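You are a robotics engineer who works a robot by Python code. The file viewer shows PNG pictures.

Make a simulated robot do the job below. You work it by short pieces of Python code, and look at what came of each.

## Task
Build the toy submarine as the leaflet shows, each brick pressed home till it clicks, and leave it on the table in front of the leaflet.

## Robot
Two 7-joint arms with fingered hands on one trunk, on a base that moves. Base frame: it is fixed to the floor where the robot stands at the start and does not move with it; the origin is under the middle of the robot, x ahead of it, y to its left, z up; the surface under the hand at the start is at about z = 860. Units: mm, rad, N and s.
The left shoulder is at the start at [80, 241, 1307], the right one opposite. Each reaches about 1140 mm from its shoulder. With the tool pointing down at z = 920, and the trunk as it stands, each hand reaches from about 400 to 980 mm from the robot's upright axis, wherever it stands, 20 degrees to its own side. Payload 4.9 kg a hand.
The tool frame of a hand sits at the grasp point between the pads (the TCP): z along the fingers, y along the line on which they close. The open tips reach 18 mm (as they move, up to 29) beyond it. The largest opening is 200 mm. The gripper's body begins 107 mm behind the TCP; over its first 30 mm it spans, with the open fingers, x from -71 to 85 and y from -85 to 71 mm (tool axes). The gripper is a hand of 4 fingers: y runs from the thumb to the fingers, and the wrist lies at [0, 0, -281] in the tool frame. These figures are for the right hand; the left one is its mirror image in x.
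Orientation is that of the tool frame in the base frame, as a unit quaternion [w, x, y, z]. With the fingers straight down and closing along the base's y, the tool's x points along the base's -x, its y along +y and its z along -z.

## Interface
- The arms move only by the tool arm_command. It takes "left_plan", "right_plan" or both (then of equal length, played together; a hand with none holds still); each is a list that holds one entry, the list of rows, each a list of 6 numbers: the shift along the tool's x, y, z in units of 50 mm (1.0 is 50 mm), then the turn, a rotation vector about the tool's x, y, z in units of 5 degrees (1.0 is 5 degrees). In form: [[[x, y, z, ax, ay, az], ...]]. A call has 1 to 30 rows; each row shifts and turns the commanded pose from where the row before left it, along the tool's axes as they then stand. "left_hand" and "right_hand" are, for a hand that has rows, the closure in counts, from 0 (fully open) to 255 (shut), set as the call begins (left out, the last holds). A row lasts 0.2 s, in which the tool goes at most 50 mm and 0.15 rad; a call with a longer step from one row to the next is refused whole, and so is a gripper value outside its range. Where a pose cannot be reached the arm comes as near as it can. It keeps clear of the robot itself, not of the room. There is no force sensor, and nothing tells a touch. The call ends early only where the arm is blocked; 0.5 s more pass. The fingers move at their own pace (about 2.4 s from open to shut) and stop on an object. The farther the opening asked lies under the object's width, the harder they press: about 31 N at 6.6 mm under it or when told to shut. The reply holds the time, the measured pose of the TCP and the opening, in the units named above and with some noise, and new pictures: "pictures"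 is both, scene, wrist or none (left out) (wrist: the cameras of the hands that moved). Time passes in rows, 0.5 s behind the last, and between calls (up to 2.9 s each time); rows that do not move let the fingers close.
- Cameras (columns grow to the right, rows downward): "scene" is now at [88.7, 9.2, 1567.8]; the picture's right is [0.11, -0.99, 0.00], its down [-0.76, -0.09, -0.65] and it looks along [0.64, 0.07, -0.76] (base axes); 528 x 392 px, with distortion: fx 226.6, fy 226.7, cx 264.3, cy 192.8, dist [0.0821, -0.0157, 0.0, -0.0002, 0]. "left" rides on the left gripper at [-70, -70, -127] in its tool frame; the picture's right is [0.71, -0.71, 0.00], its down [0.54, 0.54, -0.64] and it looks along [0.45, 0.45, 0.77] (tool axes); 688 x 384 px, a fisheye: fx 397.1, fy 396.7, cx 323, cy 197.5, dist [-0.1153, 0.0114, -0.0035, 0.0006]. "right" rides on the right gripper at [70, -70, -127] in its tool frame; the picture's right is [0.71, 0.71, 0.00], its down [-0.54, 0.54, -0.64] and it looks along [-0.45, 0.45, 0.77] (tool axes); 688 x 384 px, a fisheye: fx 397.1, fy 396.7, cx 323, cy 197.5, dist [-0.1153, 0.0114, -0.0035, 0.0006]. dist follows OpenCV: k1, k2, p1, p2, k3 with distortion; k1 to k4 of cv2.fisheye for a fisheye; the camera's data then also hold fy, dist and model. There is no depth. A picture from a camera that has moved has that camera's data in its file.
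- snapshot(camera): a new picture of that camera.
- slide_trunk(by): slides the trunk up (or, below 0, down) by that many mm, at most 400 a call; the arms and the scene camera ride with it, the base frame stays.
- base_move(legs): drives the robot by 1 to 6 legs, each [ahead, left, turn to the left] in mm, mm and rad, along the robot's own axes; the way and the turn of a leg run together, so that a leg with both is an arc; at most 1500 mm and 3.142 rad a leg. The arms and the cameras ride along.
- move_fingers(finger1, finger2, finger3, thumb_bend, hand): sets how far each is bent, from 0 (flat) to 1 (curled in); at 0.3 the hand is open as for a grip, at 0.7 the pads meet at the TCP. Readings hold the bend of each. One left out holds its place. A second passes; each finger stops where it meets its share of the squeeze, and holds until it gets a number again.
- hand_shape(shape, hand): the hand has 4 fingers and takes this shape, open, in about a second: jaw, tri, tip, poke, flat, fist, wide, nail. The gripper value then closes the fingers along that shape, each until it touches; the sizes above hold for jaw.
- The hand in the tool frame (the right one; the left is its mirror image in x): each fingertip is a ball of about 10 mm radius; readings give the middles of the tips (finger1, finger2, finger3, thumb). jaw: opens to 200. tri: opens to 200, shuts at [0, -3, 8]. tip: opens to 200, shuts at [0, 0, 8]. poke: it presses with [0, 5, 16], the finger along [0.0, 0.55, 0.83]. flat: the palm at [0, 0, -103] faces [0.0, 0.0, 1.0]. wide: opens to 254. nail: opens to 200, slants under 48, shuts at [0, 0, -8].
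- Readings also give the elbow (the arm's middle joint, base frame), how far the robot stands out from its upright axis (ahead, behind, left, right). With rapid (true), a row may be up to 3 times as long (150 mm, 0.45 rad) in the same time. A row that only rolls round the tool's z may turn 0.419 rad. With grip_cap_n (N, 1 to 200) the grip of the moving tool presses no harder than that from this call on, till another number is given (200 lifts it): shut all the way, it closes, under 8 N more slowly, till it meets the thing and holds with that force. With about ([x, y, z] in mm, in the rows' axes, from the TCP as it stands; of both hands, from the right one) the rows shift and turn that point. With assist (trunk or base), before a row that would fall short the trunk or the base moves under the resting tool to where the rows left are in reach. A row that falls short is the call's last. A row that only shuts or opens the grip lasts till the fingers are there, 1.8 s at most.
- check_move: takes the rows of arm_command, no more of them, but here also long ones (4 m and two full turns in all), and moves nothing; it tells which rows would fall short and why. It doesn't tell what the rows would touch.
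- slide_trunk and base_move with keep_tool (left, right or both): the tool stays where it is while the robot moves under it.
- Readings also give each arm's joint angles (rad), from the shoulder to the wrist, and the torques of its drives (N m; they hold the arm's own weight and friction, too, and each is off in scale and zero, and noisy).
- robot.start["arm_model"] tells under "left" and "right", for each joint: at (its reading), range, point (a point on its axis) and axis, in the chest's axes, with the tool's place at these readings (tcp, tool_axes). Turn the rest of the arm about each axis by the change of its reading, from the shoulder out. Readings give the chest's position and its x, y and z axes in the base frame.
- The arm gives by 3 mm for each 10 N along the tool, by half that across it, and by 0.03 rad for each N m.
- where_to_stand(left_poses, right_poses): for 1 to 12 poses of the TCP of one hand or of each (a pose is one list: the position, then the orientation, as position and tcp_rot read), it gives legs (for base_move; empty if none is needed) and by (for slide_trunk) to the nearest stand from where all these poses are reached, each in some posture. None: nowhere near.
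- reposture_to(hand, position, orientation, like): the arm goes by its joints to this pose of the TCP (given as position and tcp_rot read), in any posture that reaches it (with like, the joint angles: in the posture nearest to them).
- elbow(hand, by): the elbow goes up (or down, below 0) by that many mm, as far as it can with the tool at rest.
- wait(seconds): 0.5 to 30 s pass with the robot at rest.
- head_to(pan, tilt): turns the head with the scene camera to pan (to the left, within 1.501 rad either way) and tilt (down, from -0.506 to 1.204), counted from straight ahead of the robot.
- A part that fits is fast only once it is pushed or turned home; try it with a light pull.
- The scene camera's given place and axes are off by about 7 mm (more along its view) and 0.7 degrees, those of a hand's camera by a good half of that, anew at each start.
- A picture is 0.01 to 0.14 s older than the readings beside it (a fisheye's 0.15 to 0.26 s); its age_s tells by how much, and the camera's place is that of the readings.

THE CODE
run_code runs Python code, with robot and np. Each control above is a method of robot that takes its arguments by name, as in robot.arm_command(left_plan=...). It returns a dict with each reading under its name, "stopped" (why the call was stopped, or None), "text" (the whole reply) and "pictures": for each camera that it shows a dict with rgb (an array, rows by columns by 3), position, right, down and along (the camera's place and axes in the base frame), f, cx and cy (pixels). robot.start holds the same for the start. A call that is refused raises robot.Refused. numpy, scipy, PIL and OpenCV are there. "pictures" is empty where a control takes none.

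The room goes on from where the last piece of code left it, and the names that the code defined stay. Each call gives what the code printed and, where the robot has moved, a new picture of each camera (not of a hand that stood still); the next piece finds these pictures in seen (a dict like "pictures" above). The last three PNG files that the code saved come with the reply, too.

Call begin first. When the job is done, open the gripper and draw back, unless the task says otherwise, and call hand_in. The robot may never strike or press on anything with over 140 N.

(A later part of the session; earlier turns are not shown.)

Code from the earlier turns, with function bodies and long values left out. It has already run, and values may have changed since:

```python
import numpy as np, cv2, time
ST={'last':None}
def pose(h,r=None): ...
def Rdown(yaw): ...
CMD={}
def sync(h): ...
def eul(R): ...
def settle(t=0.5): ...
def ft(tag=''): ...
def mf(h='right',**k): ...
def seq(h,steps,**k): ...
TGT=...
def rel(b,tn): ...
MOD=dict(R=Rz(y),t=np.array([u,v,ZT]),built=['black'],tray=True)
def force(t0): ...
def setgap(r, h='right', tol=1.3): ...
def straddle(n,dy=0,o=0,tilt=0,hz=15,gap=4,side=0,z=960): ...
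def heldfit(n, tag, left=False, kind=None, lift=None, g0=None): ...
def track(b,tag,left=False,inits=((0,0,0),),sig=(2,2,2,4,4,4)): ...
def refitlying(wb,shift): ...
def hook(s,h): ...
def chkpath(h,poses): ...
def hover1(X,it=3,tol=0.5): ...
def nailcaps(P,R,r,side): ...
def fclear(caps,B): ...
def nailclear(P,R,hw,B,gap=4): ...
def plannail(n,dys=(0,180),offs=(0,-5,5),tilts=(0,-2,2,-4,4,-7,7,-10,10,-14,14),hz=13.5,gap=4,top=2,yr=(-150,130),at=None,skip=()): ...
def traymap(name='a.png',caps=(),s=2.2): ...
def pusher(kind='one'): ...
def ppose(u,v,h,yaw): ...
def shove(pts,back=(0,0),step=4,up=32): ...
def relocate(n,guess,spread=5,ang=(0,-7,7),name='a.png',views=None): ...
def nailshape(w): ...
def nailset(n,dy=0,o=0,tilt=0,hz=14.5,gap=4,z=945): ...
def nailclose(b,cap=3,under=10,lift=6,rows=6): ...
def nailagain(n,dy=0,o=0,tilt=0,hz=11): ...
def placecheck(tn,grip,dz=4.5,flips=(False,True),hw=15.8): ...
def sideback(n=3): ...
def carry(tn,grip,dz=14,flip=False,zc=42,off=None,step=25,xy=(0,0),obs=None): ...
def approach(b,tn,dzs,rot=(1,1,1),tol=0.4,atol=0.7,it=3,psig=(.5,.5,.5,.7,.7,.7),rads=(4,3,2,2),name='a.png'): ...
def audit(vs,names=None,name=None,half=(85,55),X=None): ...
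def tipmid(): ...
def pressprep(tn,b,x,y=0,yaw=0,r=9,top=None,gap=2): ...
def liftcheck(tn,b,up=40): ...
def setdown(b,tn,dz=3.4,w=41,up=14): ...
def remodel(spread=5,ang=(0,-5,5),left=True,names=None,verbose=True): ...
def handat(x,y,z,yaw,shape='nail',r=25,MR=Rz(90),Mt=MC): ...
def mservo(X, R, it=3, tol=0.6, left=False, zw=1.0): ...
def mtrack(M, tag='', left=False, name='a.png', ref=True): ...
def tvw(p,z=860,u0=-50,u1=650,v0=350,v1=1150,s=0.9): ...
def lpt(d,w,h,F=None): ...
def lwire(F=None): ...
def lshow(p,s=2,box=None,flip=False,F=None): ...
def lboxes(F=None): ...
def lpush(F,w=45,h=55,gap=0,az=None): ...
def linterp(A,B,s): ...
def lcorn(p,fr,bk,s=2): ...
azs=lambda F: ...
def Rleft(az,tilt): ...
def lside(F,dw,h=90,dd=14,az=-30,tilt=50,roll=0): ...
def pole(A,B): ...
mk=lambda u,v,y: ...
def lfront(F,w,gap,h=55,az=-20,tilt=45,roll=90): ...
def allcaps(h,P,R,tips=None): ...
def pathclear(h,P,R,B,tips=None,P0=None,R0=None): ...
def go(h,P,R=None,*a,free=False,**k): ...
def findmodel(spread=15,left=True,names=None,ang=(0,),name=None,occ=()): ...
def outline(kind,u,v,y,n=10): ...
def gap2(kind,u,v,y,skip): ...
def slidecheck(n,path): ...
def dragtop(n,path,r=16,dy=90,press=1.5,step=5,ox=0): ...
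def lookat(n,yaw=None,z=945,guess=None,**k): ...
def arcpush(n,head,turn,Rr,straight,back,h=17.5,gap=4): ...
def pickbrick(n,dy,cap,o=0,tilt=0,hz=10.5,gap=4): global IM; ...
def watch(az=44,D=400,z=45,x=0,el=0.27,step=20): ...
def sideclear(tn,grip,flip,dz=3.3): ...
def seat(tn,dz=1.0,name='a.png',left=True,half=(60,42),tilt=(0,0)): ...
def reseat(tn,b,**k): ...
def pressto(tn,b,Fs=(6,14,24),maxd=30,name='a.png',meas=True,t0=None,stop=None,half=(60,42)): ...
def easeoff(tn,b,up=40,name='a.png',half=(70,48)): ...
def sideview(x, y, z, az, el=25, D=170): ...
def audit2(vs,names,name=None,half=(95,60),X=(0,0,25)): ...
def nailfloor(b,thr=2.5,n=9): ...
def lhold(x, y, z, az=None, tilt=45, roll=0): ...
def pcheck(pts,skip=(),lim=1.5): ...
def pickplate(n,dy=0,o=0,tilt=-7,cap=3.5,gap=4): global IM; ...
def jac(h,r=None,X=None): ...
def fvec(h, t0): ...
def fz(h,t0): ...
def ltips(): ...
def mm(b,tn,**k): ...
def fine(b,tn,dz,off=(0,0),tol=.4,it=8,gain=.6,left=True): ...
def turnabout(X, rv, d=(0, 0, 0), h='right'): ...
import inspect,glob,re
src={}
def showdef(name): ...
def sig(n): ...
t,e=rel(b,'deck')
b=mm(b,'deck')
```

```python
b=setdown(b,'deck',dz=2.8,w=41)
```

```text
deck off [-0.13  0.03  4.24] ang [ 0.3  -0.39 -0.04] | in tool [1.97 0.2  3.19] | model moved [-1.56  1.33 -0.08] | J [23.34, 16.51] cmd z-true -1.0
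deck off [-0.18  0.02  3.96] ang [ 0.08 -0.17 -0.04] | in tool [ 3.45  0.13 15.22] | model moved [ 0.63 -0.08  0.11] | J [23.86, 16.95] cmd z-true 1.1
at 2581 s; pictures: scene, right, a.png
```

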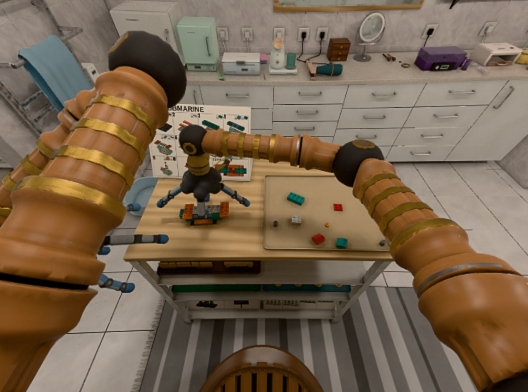

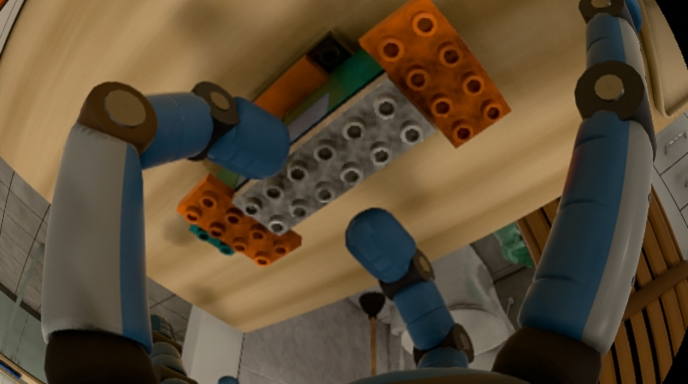

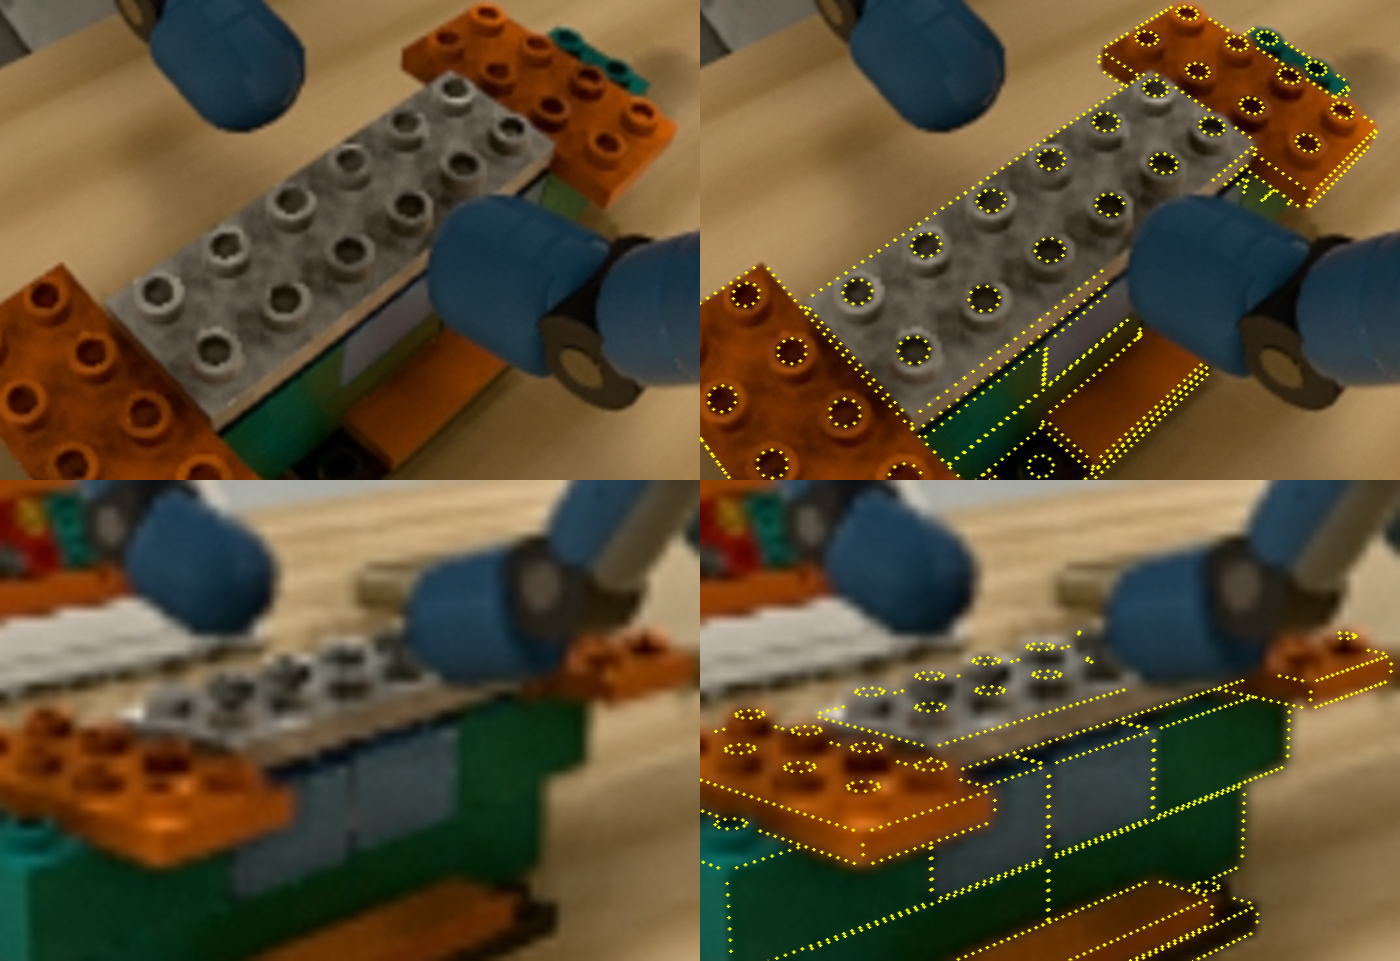

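```python
b=pressprep('deck',b,-16,0,yaw=-90,r=15.5)
b=pressto('deck',b,(8,20,35))
```

```text
[0.07, 0.67, 0.08, 0.67] f2 [-0.1, 17.4, 9.2] th [0.7, -17.5, 7.6]
deck off [-0.21 -0.12  3.85] ang [ 0.17 -0.05  0.15] | in tool [ 1.5   0.92 46.23] | model moved [-1.34  0.96 -0.01] | J [24.38, 16.89] cmd z-true -0.1
deck off [-0.18 -0.15  4.01] ang [0.36 0.08 0.01] | in tool [-0.55 -0.36 31.65] | model moved [ 0.85 -1.17  0.01] | J [24.47, 17.09] cmd z-true -0.3
deck off [-0.24 -0.14  3.98] ang [ 0.45  0.16 -0.06] | in tool [ 0.1  -0.68 31.05] | model moved [-0.39  0.99 -0.04] | J [24.23, 17.02] cmd z-true 0.2
tips at [-15.52   0.17  71.42]
deck off [ 0.23 -0.12  3.69] ang [ 0.68  0.45 -0.17] | in tool [ 0.65 -1.18 25.92] | model moved [-0.52 -1.89 -0.35] | J [22.81, 14.71] cmd z-true -2.1
   down 7.7 F 7.7 [ 0.2  -1.42 -2.31 -0.4 ] tip [-15.37  -0.89  66.66] [0.1, -18.4, 7.7]
deck off [ 0.68 -0.05  3.23] ang [ 1.22  0.89 -0.21] | in tool [ 1.38 -0.5  24.37] | model moved [0.23 0.79 0.21] | J [19.08, 10.41] cmd z-true -6.8
   down 14.4 F 22.0 [-0.05 -5.15 -6.61 -1.49] tip [-15.39  -1.24  64.2 ] [0.4, -16.2, 7.9]
deck off [-0.2   0.07  2.03] ang [ 0.59 -1.12 -0.2 ] | in tool [ 1.45 -0.86 22.48] | model moved [ 0.12 -0.51 -0.16] | J [16.61, 8.09] cmd z-true -9.8
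   down 20.5 F 29.8 [-0.57 -7.62 -8.93 -2.28] tip [-15.11  -1.43  64.02] [0.6, -15.0, 5.6]
at 2600 s; pictures: scene, right, a.png
```

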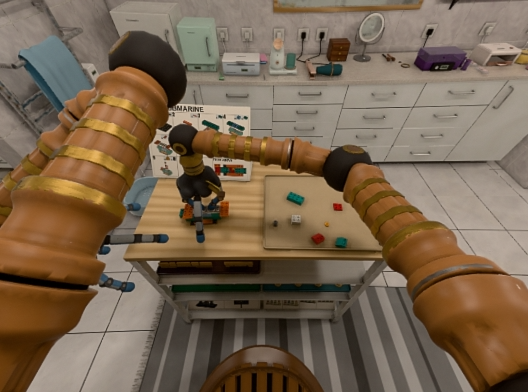

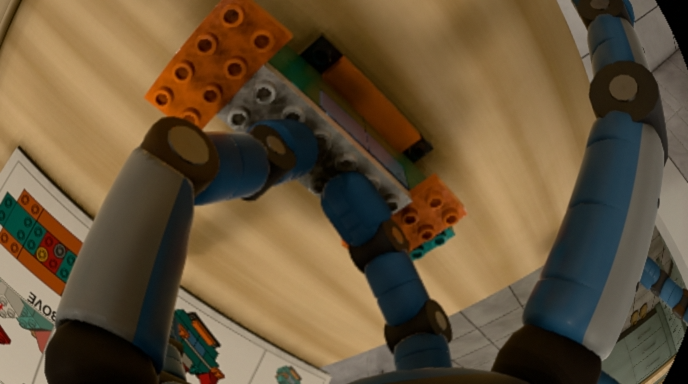

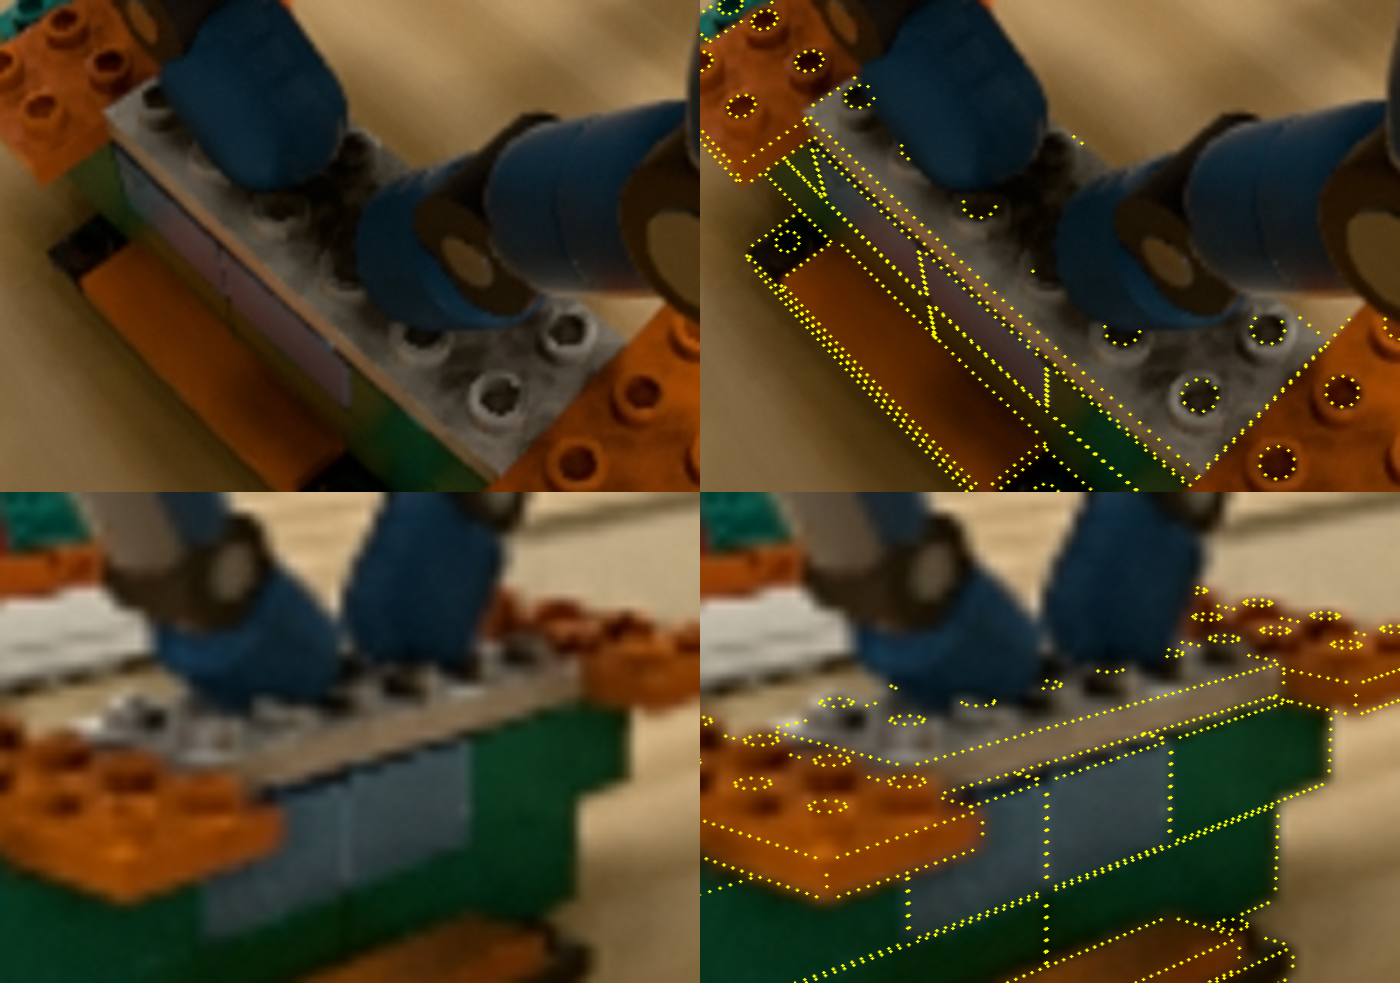

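```python
b=pressto('deck',b,(42,52),t0=ST['t0'])
```

```text
Traceback (most recent call last):
  File "code296", line 1, in <module>
    b=pressto('deck',b,(42,52),t0=ST['t0'])
Short: None | 0.13]
right_elbow: [613.8, -2.4, 1196.9]
right joints allow a turn about the tool's z of: [3.316, -2.793]
trunk travel left (down, up): [-325.0, 515.0]
robot x, y, heading: [204.3, 363.1, -0.369]
stands out: [754.0, 304.0, 553.0, 319.0]
chest position: [187.4, 373.7, 1309.2]
chest axes: [[0.9322, -0.3616, 0.0168], [0.3617, 0.9323, -0.0008], [-0.0154, 0.0068, 0.9999]]
head pan, tilt: [0.002, 0.852]
at 2601 s; pictures: scene
```

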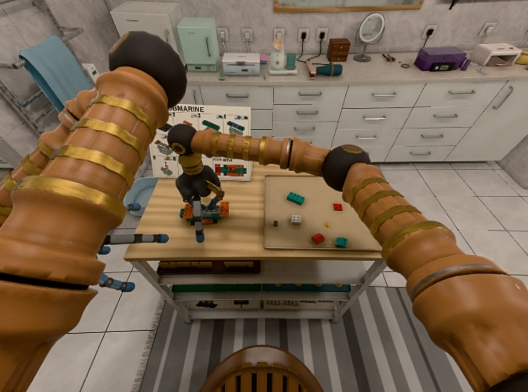

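```python
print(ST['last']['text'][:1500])
showdef('go'); showdef('_go')
print(force(ST['t0']))
b=reseat('deck',b)
```

```text
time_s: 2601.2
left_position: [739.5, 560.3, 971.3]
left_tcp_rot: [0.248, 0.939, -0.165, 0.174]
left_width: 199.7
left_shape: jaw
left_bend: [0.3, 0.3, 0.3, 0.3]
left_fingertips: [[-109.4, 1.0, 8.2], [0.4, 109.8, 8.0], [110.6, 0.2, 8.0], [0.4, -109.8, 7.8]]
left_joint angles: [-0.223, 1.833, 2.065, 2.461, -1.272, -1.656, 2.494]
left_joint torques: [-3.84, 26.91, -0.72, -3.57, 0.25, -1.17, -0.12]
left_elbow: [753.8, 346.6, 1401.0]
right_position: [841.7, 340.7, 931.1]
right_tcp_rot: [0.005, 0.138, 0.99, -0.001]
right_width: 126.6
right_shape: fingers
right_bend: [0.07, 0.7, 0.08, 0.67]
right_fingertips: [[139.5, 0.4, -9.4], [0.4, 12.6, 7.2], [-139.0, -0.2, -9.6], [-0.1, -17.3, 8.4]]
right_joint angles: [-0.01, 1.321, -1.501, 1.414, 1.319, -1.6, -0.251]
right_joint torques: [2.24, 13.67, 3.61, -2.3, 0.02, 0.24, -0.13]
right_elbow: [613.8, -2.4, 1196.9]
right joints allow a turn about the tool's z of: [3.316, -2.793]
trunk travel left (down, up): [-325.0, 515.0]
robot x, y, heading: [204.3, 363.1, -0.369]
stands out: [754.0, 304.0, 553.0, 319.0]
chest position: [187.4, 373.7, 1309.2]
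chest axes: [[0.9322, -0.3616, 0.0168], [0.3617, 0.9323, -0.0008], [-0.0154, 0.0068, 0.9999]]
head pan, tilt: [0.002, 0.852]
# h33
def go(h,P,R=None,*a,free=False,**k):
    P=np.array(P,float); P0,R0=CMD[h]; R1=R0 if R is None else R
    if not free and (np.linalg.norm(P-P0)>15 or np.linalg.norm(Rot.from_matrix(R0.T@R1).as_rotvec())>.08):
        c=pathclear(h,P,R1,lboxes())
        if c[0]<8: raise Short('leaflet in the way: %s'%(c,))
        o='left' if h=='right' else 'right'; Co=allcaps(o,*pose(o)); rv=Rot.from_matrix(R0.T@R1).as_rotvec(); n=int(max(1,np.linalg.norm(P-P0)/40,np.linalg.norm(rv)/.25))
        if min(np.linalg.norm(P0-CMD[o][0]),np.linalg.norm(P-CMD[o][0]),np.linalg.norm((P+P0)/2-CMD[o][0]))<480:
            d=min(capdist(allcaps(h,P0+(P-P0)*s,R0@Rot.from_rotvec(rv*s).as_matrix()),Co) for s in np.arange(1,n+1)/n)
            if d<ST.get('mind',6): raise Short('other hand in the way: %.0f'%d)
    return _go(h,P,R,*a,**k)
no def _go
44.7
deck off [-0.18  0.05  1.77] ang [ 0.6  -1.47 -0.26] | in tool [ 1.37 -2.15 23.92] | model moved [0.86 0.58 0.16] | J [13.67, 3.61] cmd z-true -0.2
at 2601 s; pictures: a.png
```

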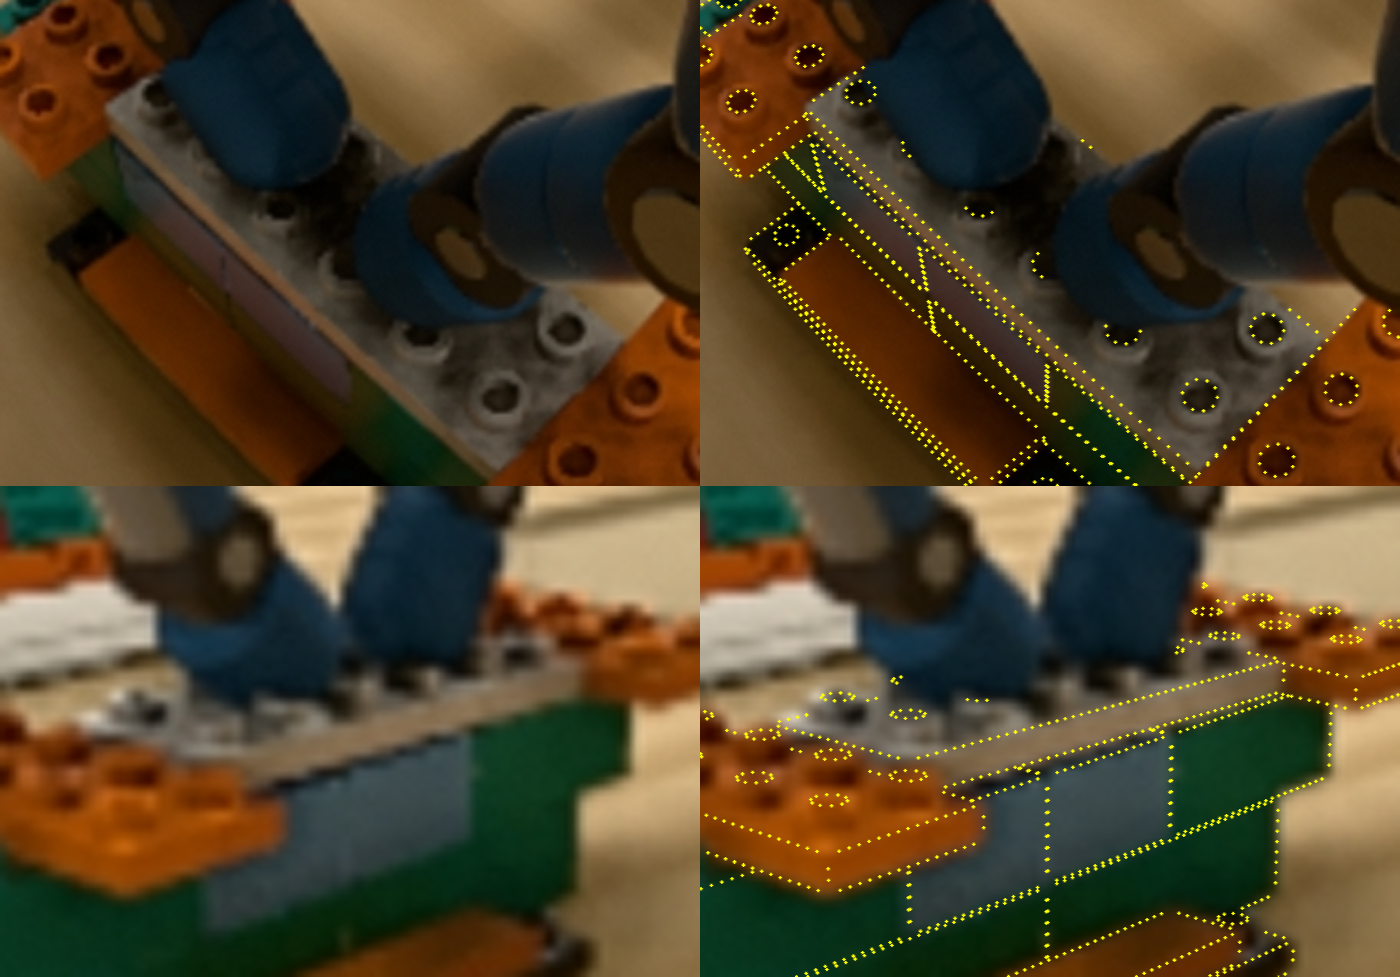

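```python
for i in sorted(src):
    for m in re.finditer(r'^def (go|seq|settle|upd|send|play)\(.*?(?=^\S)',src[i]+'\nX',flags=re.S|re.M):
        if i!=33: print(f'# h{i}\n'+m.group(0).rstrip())
print(CMD['right'][0],pose('right')[0])
```

```text
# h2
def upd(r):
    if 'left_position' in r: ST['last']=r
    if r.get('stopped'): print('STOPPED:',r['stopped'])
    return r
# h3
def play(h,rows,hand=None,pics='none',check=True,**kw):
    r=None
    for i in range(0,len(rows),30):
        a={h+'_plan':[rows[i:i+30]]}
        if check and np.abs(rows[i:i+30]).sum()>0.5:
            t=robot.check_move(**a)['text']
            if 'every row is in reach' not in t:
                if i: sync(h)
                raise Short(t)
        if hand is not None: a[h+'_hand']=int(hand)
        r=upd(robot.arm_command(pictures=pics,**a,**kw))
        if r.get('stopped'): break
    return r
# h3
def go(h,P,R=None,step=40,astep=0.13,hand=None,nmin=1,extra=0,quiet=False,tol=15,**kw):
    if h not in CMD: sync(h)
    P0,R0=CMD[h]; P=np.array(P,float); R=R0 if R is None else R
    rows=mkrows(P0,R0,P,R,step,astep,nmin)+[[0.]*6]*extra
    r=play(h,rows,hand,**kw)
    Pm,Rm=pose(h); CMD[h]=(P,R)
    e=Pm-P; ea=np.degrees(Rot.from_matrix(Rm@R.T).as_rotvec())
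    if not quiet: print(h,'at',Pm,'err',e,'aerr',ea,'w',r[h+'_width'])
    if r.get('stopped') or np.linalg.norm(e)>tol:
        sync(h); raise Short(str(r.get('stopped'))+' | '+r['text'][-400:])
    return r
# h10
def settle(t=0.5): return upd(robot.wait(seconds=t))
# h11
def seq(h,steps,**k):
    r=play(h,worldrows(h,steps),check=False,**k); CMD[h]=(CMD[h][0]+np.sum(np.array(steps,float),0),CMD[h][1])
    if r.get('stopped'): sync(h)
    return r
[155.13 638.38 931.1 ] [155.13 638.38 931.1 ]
at 2601 s; pictures: none, as the robot has not moved
```

```python
open('h38.py','w').write('''
def pressto(tn,b,Fs=(6,14,24),maxd=34,name='a.png',meas=True,t0=None,stop=None,half=(60,42)):
    t0=np.array(ST['last']['right_joint torques']) if t0 is None else t0; ST['t0']=t0; d=0; F=force(t0)
    for Ft in Fs:
        while F<Ft-1.5 and d<maxd:
            s=float(np.clip((Ft-F)/3.,1,2.5)); go('right',CMD['right'][0]-[0,0,s],quiet=True,step=2,tol=40); d+=s; F=force(t0)
        settle(); F=force(t0)
        if meas: b=reseat(tn,b,name=name,half=half)
        print('   down %.1f F %.1f'%(d,F),(ST['last']['right_joint torques']-t0)[:4],'tip',(tipmid()-MOD['t'])@MOD['R'],ST['last']['right_fingertips'][1],ST['last']['right_fingertips'][3])
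    return b
''')
exec(open('h38.py').read()); src[38]=open('h38.py').read()
b=pressto('deck',b,(54,),t0=ST['t0'])
```

```text
deck off [-0.03  0.03  0.24] ang [ 0.49 -0.13 -0.08] | in tool [ 1.27 -1.87 24.51] | model moved [-0.96 -0.35 -0.26] | J [11.1, 1.21] cmd z-true -4.2
   down 5.0 F 52.7 [ -0.58 -13.13 -15.81  -3.86] tip [-16.31  -1.5   61.17] [-0.4, 12.6, 8.4] [-0.4, -17.2, 8.4]
at 2603 s; pictures: scene, a.png
```

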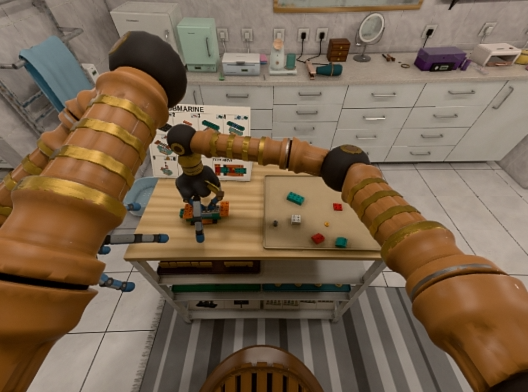

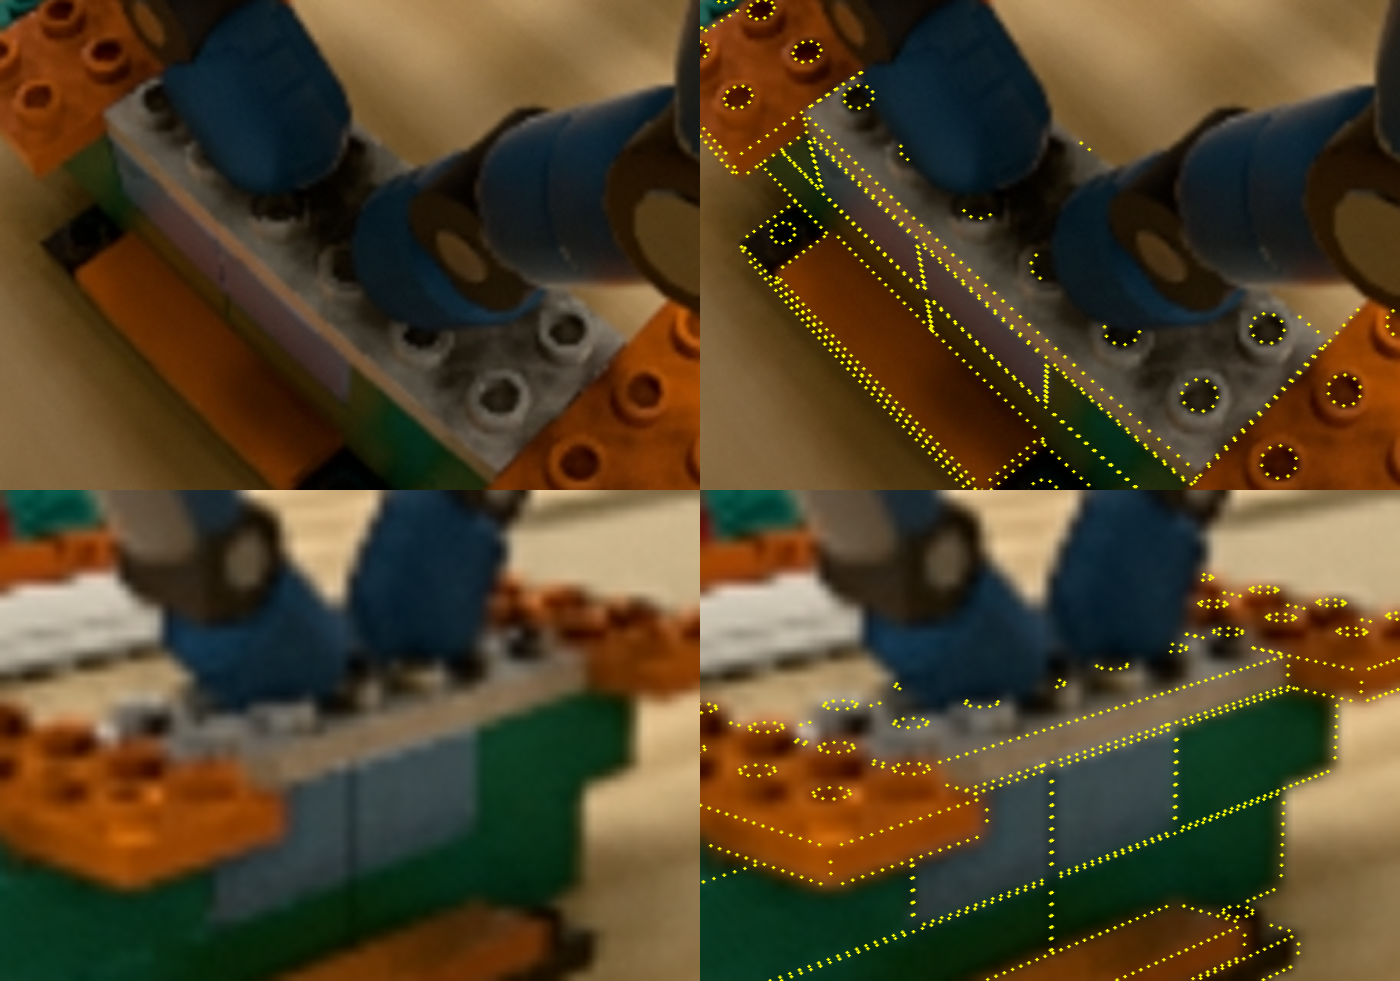

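```python
b=pressto('deck',b,(62,),t0=ST['t0'])
for i in range(20):
    F=force(ST['t0'])
    if F<1.5: break
    seq('right',[[0,0,float(np.clip(F/6,1.5,3))]])
seq('right',[[0,0,2],[0,0,3],[0,0,5]]); seq('right',[[0,0,10],[0,0,20]]); settle(1)
showdef('sync')
print('cmd-pose',CMD['right'][0]-pose('right')[0]); sync('right')
vs=findmodel(spread=10)
b=seat('deck',0.3,half=(70,48))
```

```text
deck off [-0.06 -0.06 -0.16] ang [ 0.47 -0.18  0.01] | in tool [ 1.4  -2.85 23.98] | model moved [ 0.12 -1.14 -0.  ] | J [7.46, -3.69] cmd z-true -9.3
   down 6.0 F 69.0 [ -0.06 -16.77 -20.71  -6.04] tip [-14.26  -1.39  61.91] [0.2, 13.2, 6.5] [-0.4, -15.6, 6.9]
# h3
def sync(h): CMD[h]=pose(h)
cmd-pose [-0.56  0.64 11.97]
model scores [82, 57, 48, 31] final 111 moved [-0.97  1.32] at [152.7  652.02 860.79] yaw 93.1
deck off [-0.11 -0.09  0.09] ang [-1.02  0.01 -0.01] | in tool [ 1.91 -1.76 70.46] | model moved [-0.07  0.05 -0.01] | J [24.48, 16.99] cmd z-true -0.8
at 2616 s; pictures: scene, right, a.png
```

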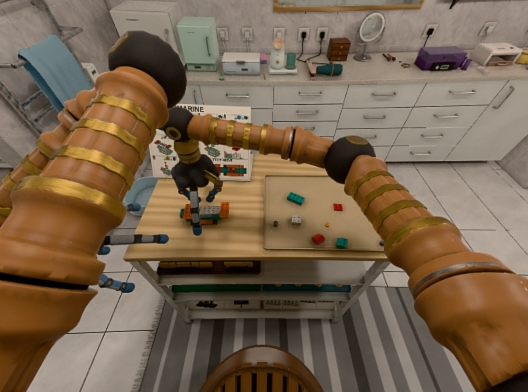

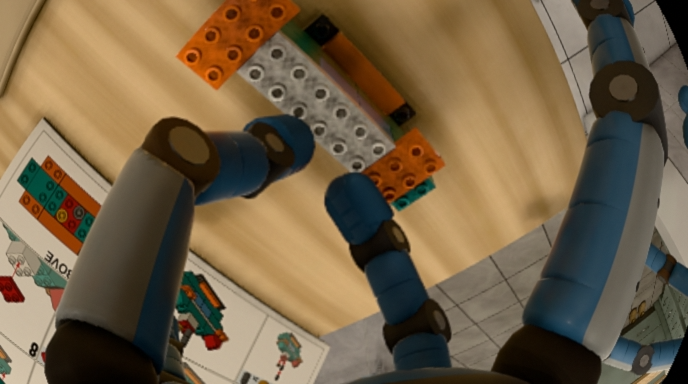

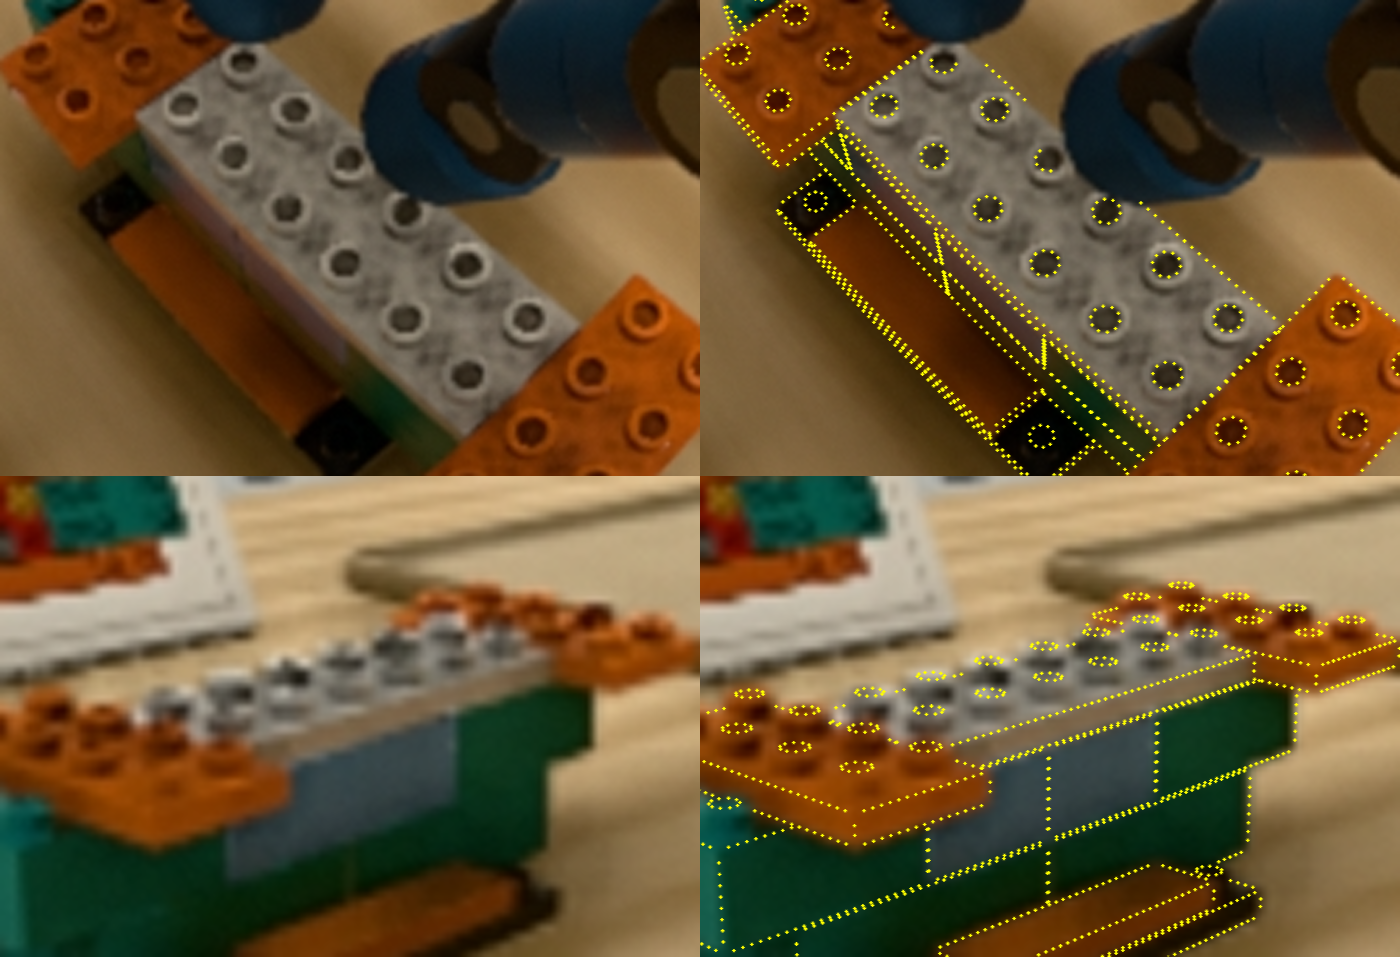

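```python
MOD['built'].append('deck')
print(TGT)
for t in (3,5,7): plannail('tslB',dys=(180,),offs=(5,),tilts=(t,),hz=13)
for n in ['arcpush','pusher','setgap','slidecheck','pcheck','shove','dragtop','travel','nailshape']: showdef(n)
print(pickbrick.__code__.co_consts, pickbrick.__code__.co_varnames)
```

```text
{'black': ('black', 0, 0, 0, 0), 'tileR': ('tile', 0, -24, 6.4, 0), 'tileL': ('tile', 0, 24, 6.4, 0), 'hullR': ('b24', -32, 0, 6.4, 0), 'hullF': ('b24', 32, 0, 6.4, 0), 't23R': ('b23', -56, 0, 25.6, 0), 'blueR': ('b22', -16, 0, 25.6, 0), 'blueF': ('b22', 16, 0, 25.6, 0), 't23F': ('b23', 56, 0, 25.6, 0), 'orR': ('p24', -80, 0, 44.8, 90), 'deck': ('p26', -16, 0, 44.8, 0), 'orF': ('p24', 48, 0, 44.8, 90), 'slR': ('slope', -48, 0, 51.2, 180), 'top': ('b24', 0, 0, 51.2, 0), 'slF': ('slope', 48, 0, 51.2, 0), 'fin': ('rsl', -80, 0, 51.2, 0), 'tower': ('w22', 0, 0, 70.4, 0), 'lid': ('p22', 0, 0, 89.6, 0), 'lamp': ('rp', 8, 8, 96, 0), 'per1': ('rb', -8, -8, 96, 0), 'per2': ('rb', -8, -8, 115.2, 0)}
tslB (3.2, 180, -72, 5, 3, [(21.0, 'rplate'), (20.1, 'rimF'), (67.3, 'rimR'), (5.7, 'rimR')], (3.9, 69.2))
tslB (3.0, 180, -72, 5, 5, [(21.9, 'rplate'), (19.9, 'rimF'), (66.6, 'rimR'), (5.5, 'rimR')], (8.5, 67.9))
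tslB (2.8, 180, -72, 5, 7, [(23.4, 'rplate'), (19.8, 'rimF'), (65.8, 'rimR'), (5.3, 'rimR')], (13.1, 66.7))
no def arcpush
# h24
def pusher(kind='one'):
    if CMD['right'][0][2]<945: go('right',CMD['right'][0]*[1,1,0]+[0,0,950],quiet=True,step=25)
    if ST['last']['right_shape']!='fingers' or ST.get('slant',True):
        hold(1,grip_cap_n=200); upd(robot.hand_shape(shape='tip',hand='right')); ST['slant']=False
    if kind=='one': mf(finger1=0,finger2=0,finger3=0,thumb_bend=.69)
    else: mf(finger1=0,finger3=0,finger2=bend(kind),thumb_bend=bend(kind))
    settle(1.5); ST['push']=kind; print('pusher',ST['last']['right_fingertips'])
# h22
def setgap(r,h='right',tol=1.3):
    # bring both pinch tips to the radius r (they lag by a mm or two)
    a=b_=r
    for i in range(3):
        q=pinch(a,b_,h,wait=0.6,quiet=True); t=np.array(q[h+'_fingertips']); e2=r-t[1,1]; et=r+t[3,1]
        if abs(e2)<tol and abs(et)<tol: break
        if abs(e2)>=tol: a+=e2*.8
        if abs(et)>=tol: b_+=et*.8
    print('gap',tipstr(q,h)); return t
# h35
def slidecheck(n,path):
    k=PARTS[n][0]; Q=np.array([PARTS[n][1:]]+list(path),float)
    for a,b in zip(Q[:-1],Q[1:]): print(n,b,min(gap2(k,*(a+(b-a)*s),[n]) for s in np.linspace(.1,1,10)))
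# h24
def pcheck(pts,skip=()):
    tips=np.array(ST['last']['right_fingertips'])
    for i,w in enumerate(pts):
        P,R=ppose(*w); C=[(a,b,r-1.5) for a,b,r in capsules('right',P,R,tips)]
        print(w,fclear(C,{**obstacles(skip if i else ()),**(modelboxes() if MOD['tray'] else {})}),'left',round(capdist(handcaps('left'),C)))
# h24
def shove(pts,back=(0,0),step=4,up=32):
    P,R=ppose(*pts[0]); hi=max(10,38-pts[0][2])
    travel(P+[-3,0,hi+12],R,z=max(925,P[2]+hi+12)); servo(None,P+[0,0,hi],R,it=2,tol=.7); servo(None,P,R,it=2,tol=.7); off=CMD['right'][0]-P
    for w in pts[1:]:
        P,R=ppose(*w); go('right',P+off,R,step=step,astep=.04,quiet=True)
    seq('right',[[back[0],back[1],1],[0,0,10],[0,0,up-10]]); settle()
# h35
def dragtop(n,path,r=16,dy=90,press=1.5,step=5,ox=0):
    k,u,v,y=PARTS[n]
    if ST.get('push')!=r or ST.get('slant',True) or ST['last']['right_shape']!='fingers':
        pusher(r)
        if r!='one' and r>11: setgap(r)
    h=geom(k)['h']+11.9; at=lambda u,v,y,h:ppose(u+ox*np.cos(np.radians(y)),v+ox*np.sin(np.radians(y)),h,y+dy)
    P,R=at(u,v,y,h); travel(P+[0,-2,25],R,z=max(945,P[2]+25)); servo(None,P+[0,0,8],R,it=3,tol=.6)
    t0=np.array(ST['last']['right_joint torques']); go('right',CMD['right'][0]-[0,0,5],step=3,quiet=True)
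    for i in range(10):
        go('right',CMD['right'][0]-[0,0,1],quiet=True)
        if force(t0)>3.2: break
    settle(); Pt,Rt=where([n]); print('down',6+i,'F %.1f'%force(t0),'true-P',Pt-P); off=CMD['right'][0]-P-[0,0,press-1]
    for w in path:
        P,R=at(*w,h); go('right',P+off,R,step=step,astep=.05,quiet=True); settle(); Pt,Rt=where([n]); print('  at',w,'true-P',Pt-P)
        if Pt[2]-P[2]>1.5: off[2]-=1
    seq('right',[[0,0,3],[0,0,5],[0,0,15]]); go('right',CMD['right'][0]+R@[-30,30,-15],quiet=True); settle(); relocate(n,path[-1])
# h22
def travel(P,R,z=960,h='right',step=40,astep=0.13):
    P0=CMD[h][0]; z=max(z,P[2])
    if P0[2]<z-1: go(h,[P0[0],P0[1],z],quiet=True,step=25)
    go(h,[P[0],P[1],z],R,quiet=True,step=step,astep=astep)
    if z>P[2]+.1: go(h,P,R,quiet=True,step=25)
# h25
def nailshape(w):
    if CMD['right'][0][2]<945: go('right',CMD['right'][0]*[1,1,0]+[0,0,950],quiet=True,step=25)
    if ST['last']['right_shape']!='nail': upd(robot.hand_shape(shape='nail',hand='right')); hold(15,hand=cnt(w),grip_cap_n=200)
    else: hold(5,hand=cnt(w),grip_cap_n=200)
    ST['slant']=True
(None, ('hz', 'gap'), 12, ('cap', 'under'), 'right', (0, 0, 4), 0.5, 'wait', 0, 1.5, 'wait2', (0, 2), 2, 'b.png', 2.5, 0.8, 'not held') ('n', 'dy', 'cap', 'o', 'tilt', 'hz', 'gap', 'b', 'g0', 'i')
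at 2616 s; pictures: none, as the robot has not moved
```

```python
go('right',CMD['right'][0]+[0,0,30],quiet=True,step=25)
go('right',[200,330,1000],Rdown(-20),quiet=True)
b=pickbrick('tslB',180,3.5,o=5,tilt=5,hz=13)
print(b.grip[0],eul(b.grip[1]))
```

```text
fit {('r0', 'tslB'): (102, 0.22)}
tslB at [287.1   32.55 865.5 ] [  0.     0.   108.41] moved [-1.15  0.37  0.16] | hand -cmd [-1.27 -2.64  2.06] dp [ 0.01 -0.    0.31  0.01  0.   -0.  ]
servo 1 true-P [0.59 0.25 0.21] [1.1, 24.02, 15.95, 3.15] misfit {}
servo 1 true-P [0.55 0.59 0.08] [1.02, 24.03, 15.89, 3.7] misfit {}
open t 2634.5 sc 64 z 0.2 in tool [ 3.27 -0.82  5.81] rot 0 tips [30.3 -8.2] [-31.   -8.1] ball h 13.8 J [24.03, 15.89]
pinch t 2636.5 sc 53 z 1.0 in tool [ 3.42 -0.43  5.42] rot [ 0.09 -0.02  0.02] tips [25.  -7.1] [-23.7  -7.9] ball h 13.6 J [24.09, 15.77]
 2636.5 nail 26.3 [0.11, 0.7, 0.11, 0.6] [[135.9, 0.1, -5.5], [0.3, 25.0, -7.1], [-135.8, 0.4, -5.1], [-0.2, -23.7, -7.9]]
up t 2637.4 sc 50 z 6.3 in tool [ 3.45 -0.57  5.35] rot [ 0.39 -0.11  0.15] tips [25.  -7.1] [-23.7  -7.9] ball h 18.8 J [24.3, 15.87]
wait t 2638.3 sc 48 z 11.1 in tool [ 3.5  -0.68  5.28] rot [ 0.54 -0.05  0.25] tips [25.  -7.1] [-23.7  -7.9] ball h 23.5 J [24.07, 15.84]
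wait2 t 2639.8 sc 50 z 11.1 in tool [ 3.45 -0.69  5.28] rot [ 0.6  -0.23  0.26] tips [25.  -7.1] [-23.7  -7.9] ball h 23.5 J [24.1, 15.9]
[ 3.45 -0.69  5.28] [-179.43   -5.03   -0.  ]
at 2640 s; pictures: scene, right, b.png
```

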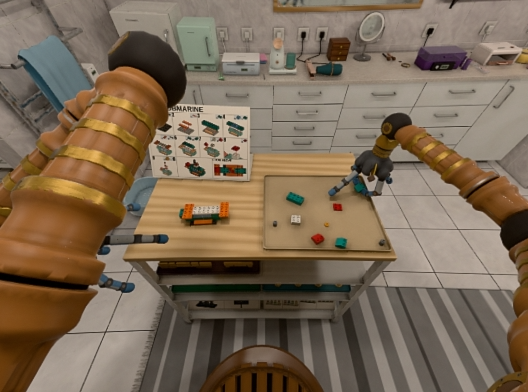

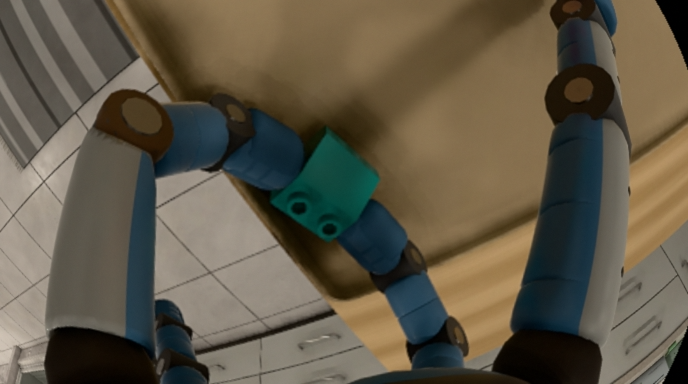

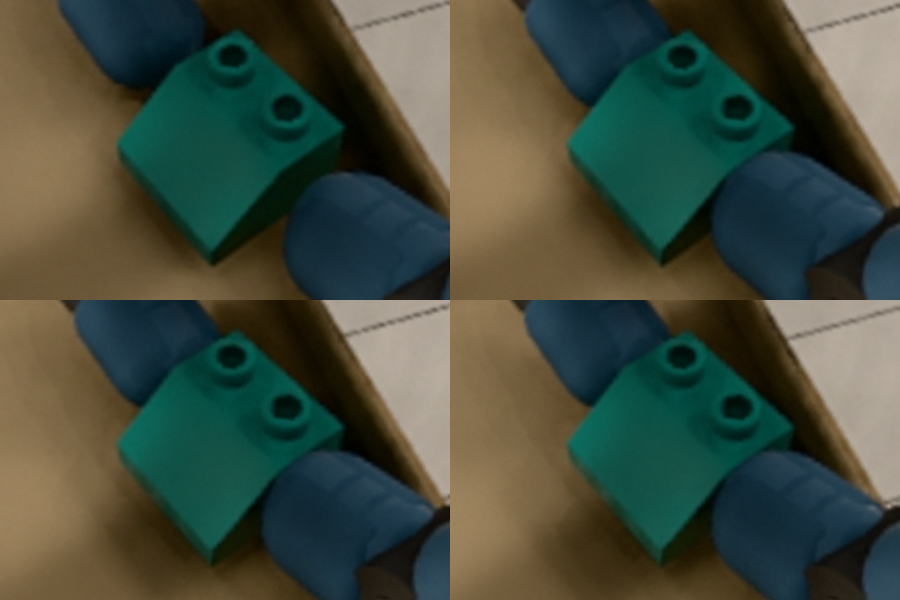

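```python
seq('right',[[0,0,6]]+[[0,0,10]]*7); settle()
b=track(b,'lifted')
placecheck('slR',b.grip,flips=(0,))
sideclear('slR',b.grip,0)
```

```text
lifted t 2642.3 sc 64 z 85.8 in tool [ 3.13 -0.17  6.08] rot [ 0.29 -0.11  0.06] tips [25.  -7.1] [-23.7  -7.9] ball h 99.1 J [24.09, 16.3]
slR 0 [ 0.24  4.92 92.98] [[(67.6, 'MorR'), (6.2, 'Mdeck'), (2.7, 'Mt23F'), (6.0, 'Mdeck')], [(70.7, 'MorR'), (9.3, 'Mdeck'), (8.6, 'Mt23F'), (9.0, 'Mdeck')]]
side clearance [(66.9, 'MorR'), (1.8, 'Mt23F')]
at 2642 s; pictures: scene, right
```

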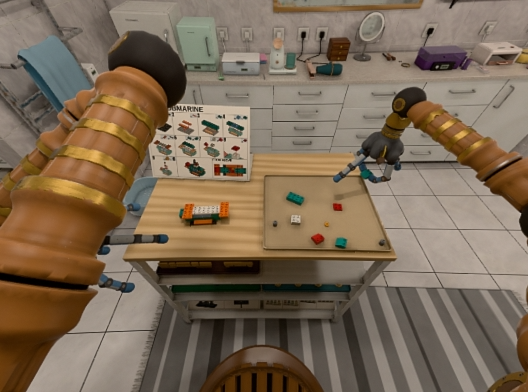

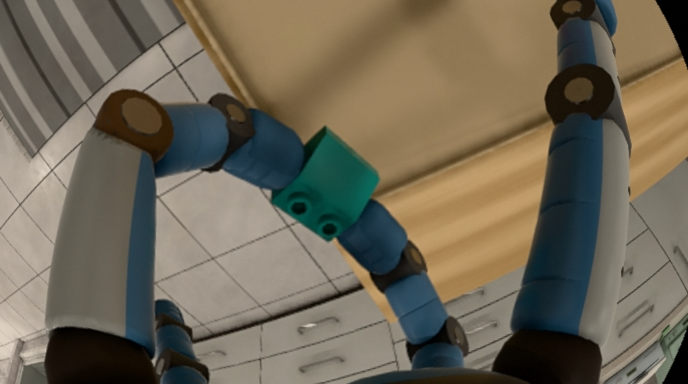

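```python
seq('right',[[0,3,-10]]*6); settle()
sideback(3)
b=track(b,'after')
sideclear('slR',b.grip,0)
```

```text
2650.1 fingers 107.9 [0.23, 0.7, 0.23, 0.6] [[119.7, 0.2, 5.9], [1.0, 23.6, -7.4], [-120.4, 0.0, 6.3], [0.2, -24.5, -7.9]]
after t 2650.1 sc 55 z 25.6 in tool [ 3.22 -0.13  5.9 ] rot [-0.94 -0.03  0.03] tips [23.6 -7.4] [-24.5  -7.9] ball h 38.9 J [23.77, 16.25]
side clearance [(53.5, 'MorR'), (-15.2, 'Mt23F')]
at 2650 s; pictures: scene, right
```

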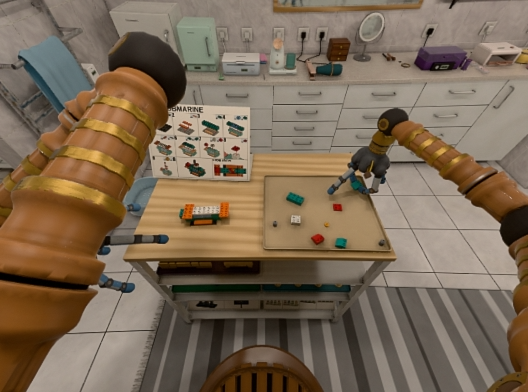

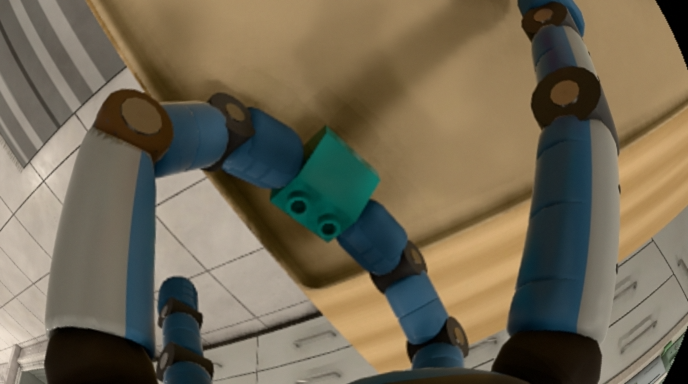

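```python
import dis
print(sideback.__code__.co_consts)
showdef('mf')
print(ST['last']['text'][500:900])
r=mf(finger1=0,finger3=0); ft(); settle(1); ft()
print(r['text'][:200])
```

```text
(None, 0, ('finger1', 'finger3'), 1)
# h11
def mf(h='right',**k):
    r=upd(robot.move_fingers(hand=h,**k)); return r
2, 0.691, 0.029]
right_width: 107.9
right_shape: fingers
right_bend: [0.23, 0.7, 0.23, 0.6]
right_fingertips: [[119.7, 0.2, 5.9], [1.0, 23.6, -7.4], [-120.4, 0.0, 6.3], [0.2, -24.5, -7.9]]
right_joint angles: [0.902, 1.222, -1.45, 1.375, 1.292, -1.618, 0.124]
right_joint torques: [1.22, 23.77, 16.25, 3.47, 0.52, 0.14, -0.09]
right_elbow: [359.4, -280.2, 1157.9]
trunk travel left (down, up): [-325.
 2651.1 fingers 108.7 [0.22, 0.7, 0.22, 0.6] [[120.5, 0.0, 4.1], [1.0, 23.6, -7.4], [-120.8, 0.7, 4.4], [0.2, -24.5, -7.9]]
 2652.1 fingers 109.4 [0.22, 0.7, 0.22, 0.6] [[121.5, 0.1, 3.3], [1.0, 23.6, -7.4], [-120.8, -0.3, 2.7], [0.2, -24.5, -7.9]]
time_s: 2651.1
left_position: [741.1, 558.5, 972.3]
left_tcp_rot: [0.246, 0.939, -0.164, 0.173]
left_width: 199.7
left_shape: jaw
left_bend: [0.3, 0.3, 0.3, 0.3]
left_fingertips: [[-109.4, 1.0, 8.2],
at 2652 s; pictures: scene
```

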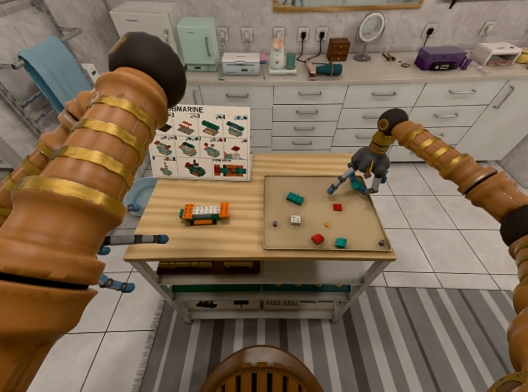

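```python
for i in range(4):
    settle(3); ft()
```

```text
2655.1 fingers 109.4 [0.22, 0.7, 0.22, 0.6] [[121.5, 0.1, 3.3], [1.0, 23.6, -7.4], [-120.8, -0.3, 2.7], [0.2, -24.5, -7.9]]
 2658.1 fingers 109.4 [0.22, 0.7, 0.22, 0.6] [[121.5, 0.1, 3.3], [1.0, 23.6, -7.4], [-120.8, -0.3, 2.7], [0.2, -24.5, -7.9]]
 2661.1 fingers 109.4 [0.22, 0.7, 0.22, 0.6] [[121.5, 0.1, 3.3], [1.0, 23.6, -7.4], [-120.8, -0.3, 2.7], [0.2, -24.5, -7.9]]
 2664.1 fingers 109.4 [0.22, 0.7, 0.22, 0.6] [[121.5, 0.1, 3.3], [1.0, 23.6, -7.4], [-120.8, -0.3, 2.7], [0.2, -24.5, -7.9]]
at 2664 s; pictures: scene
```

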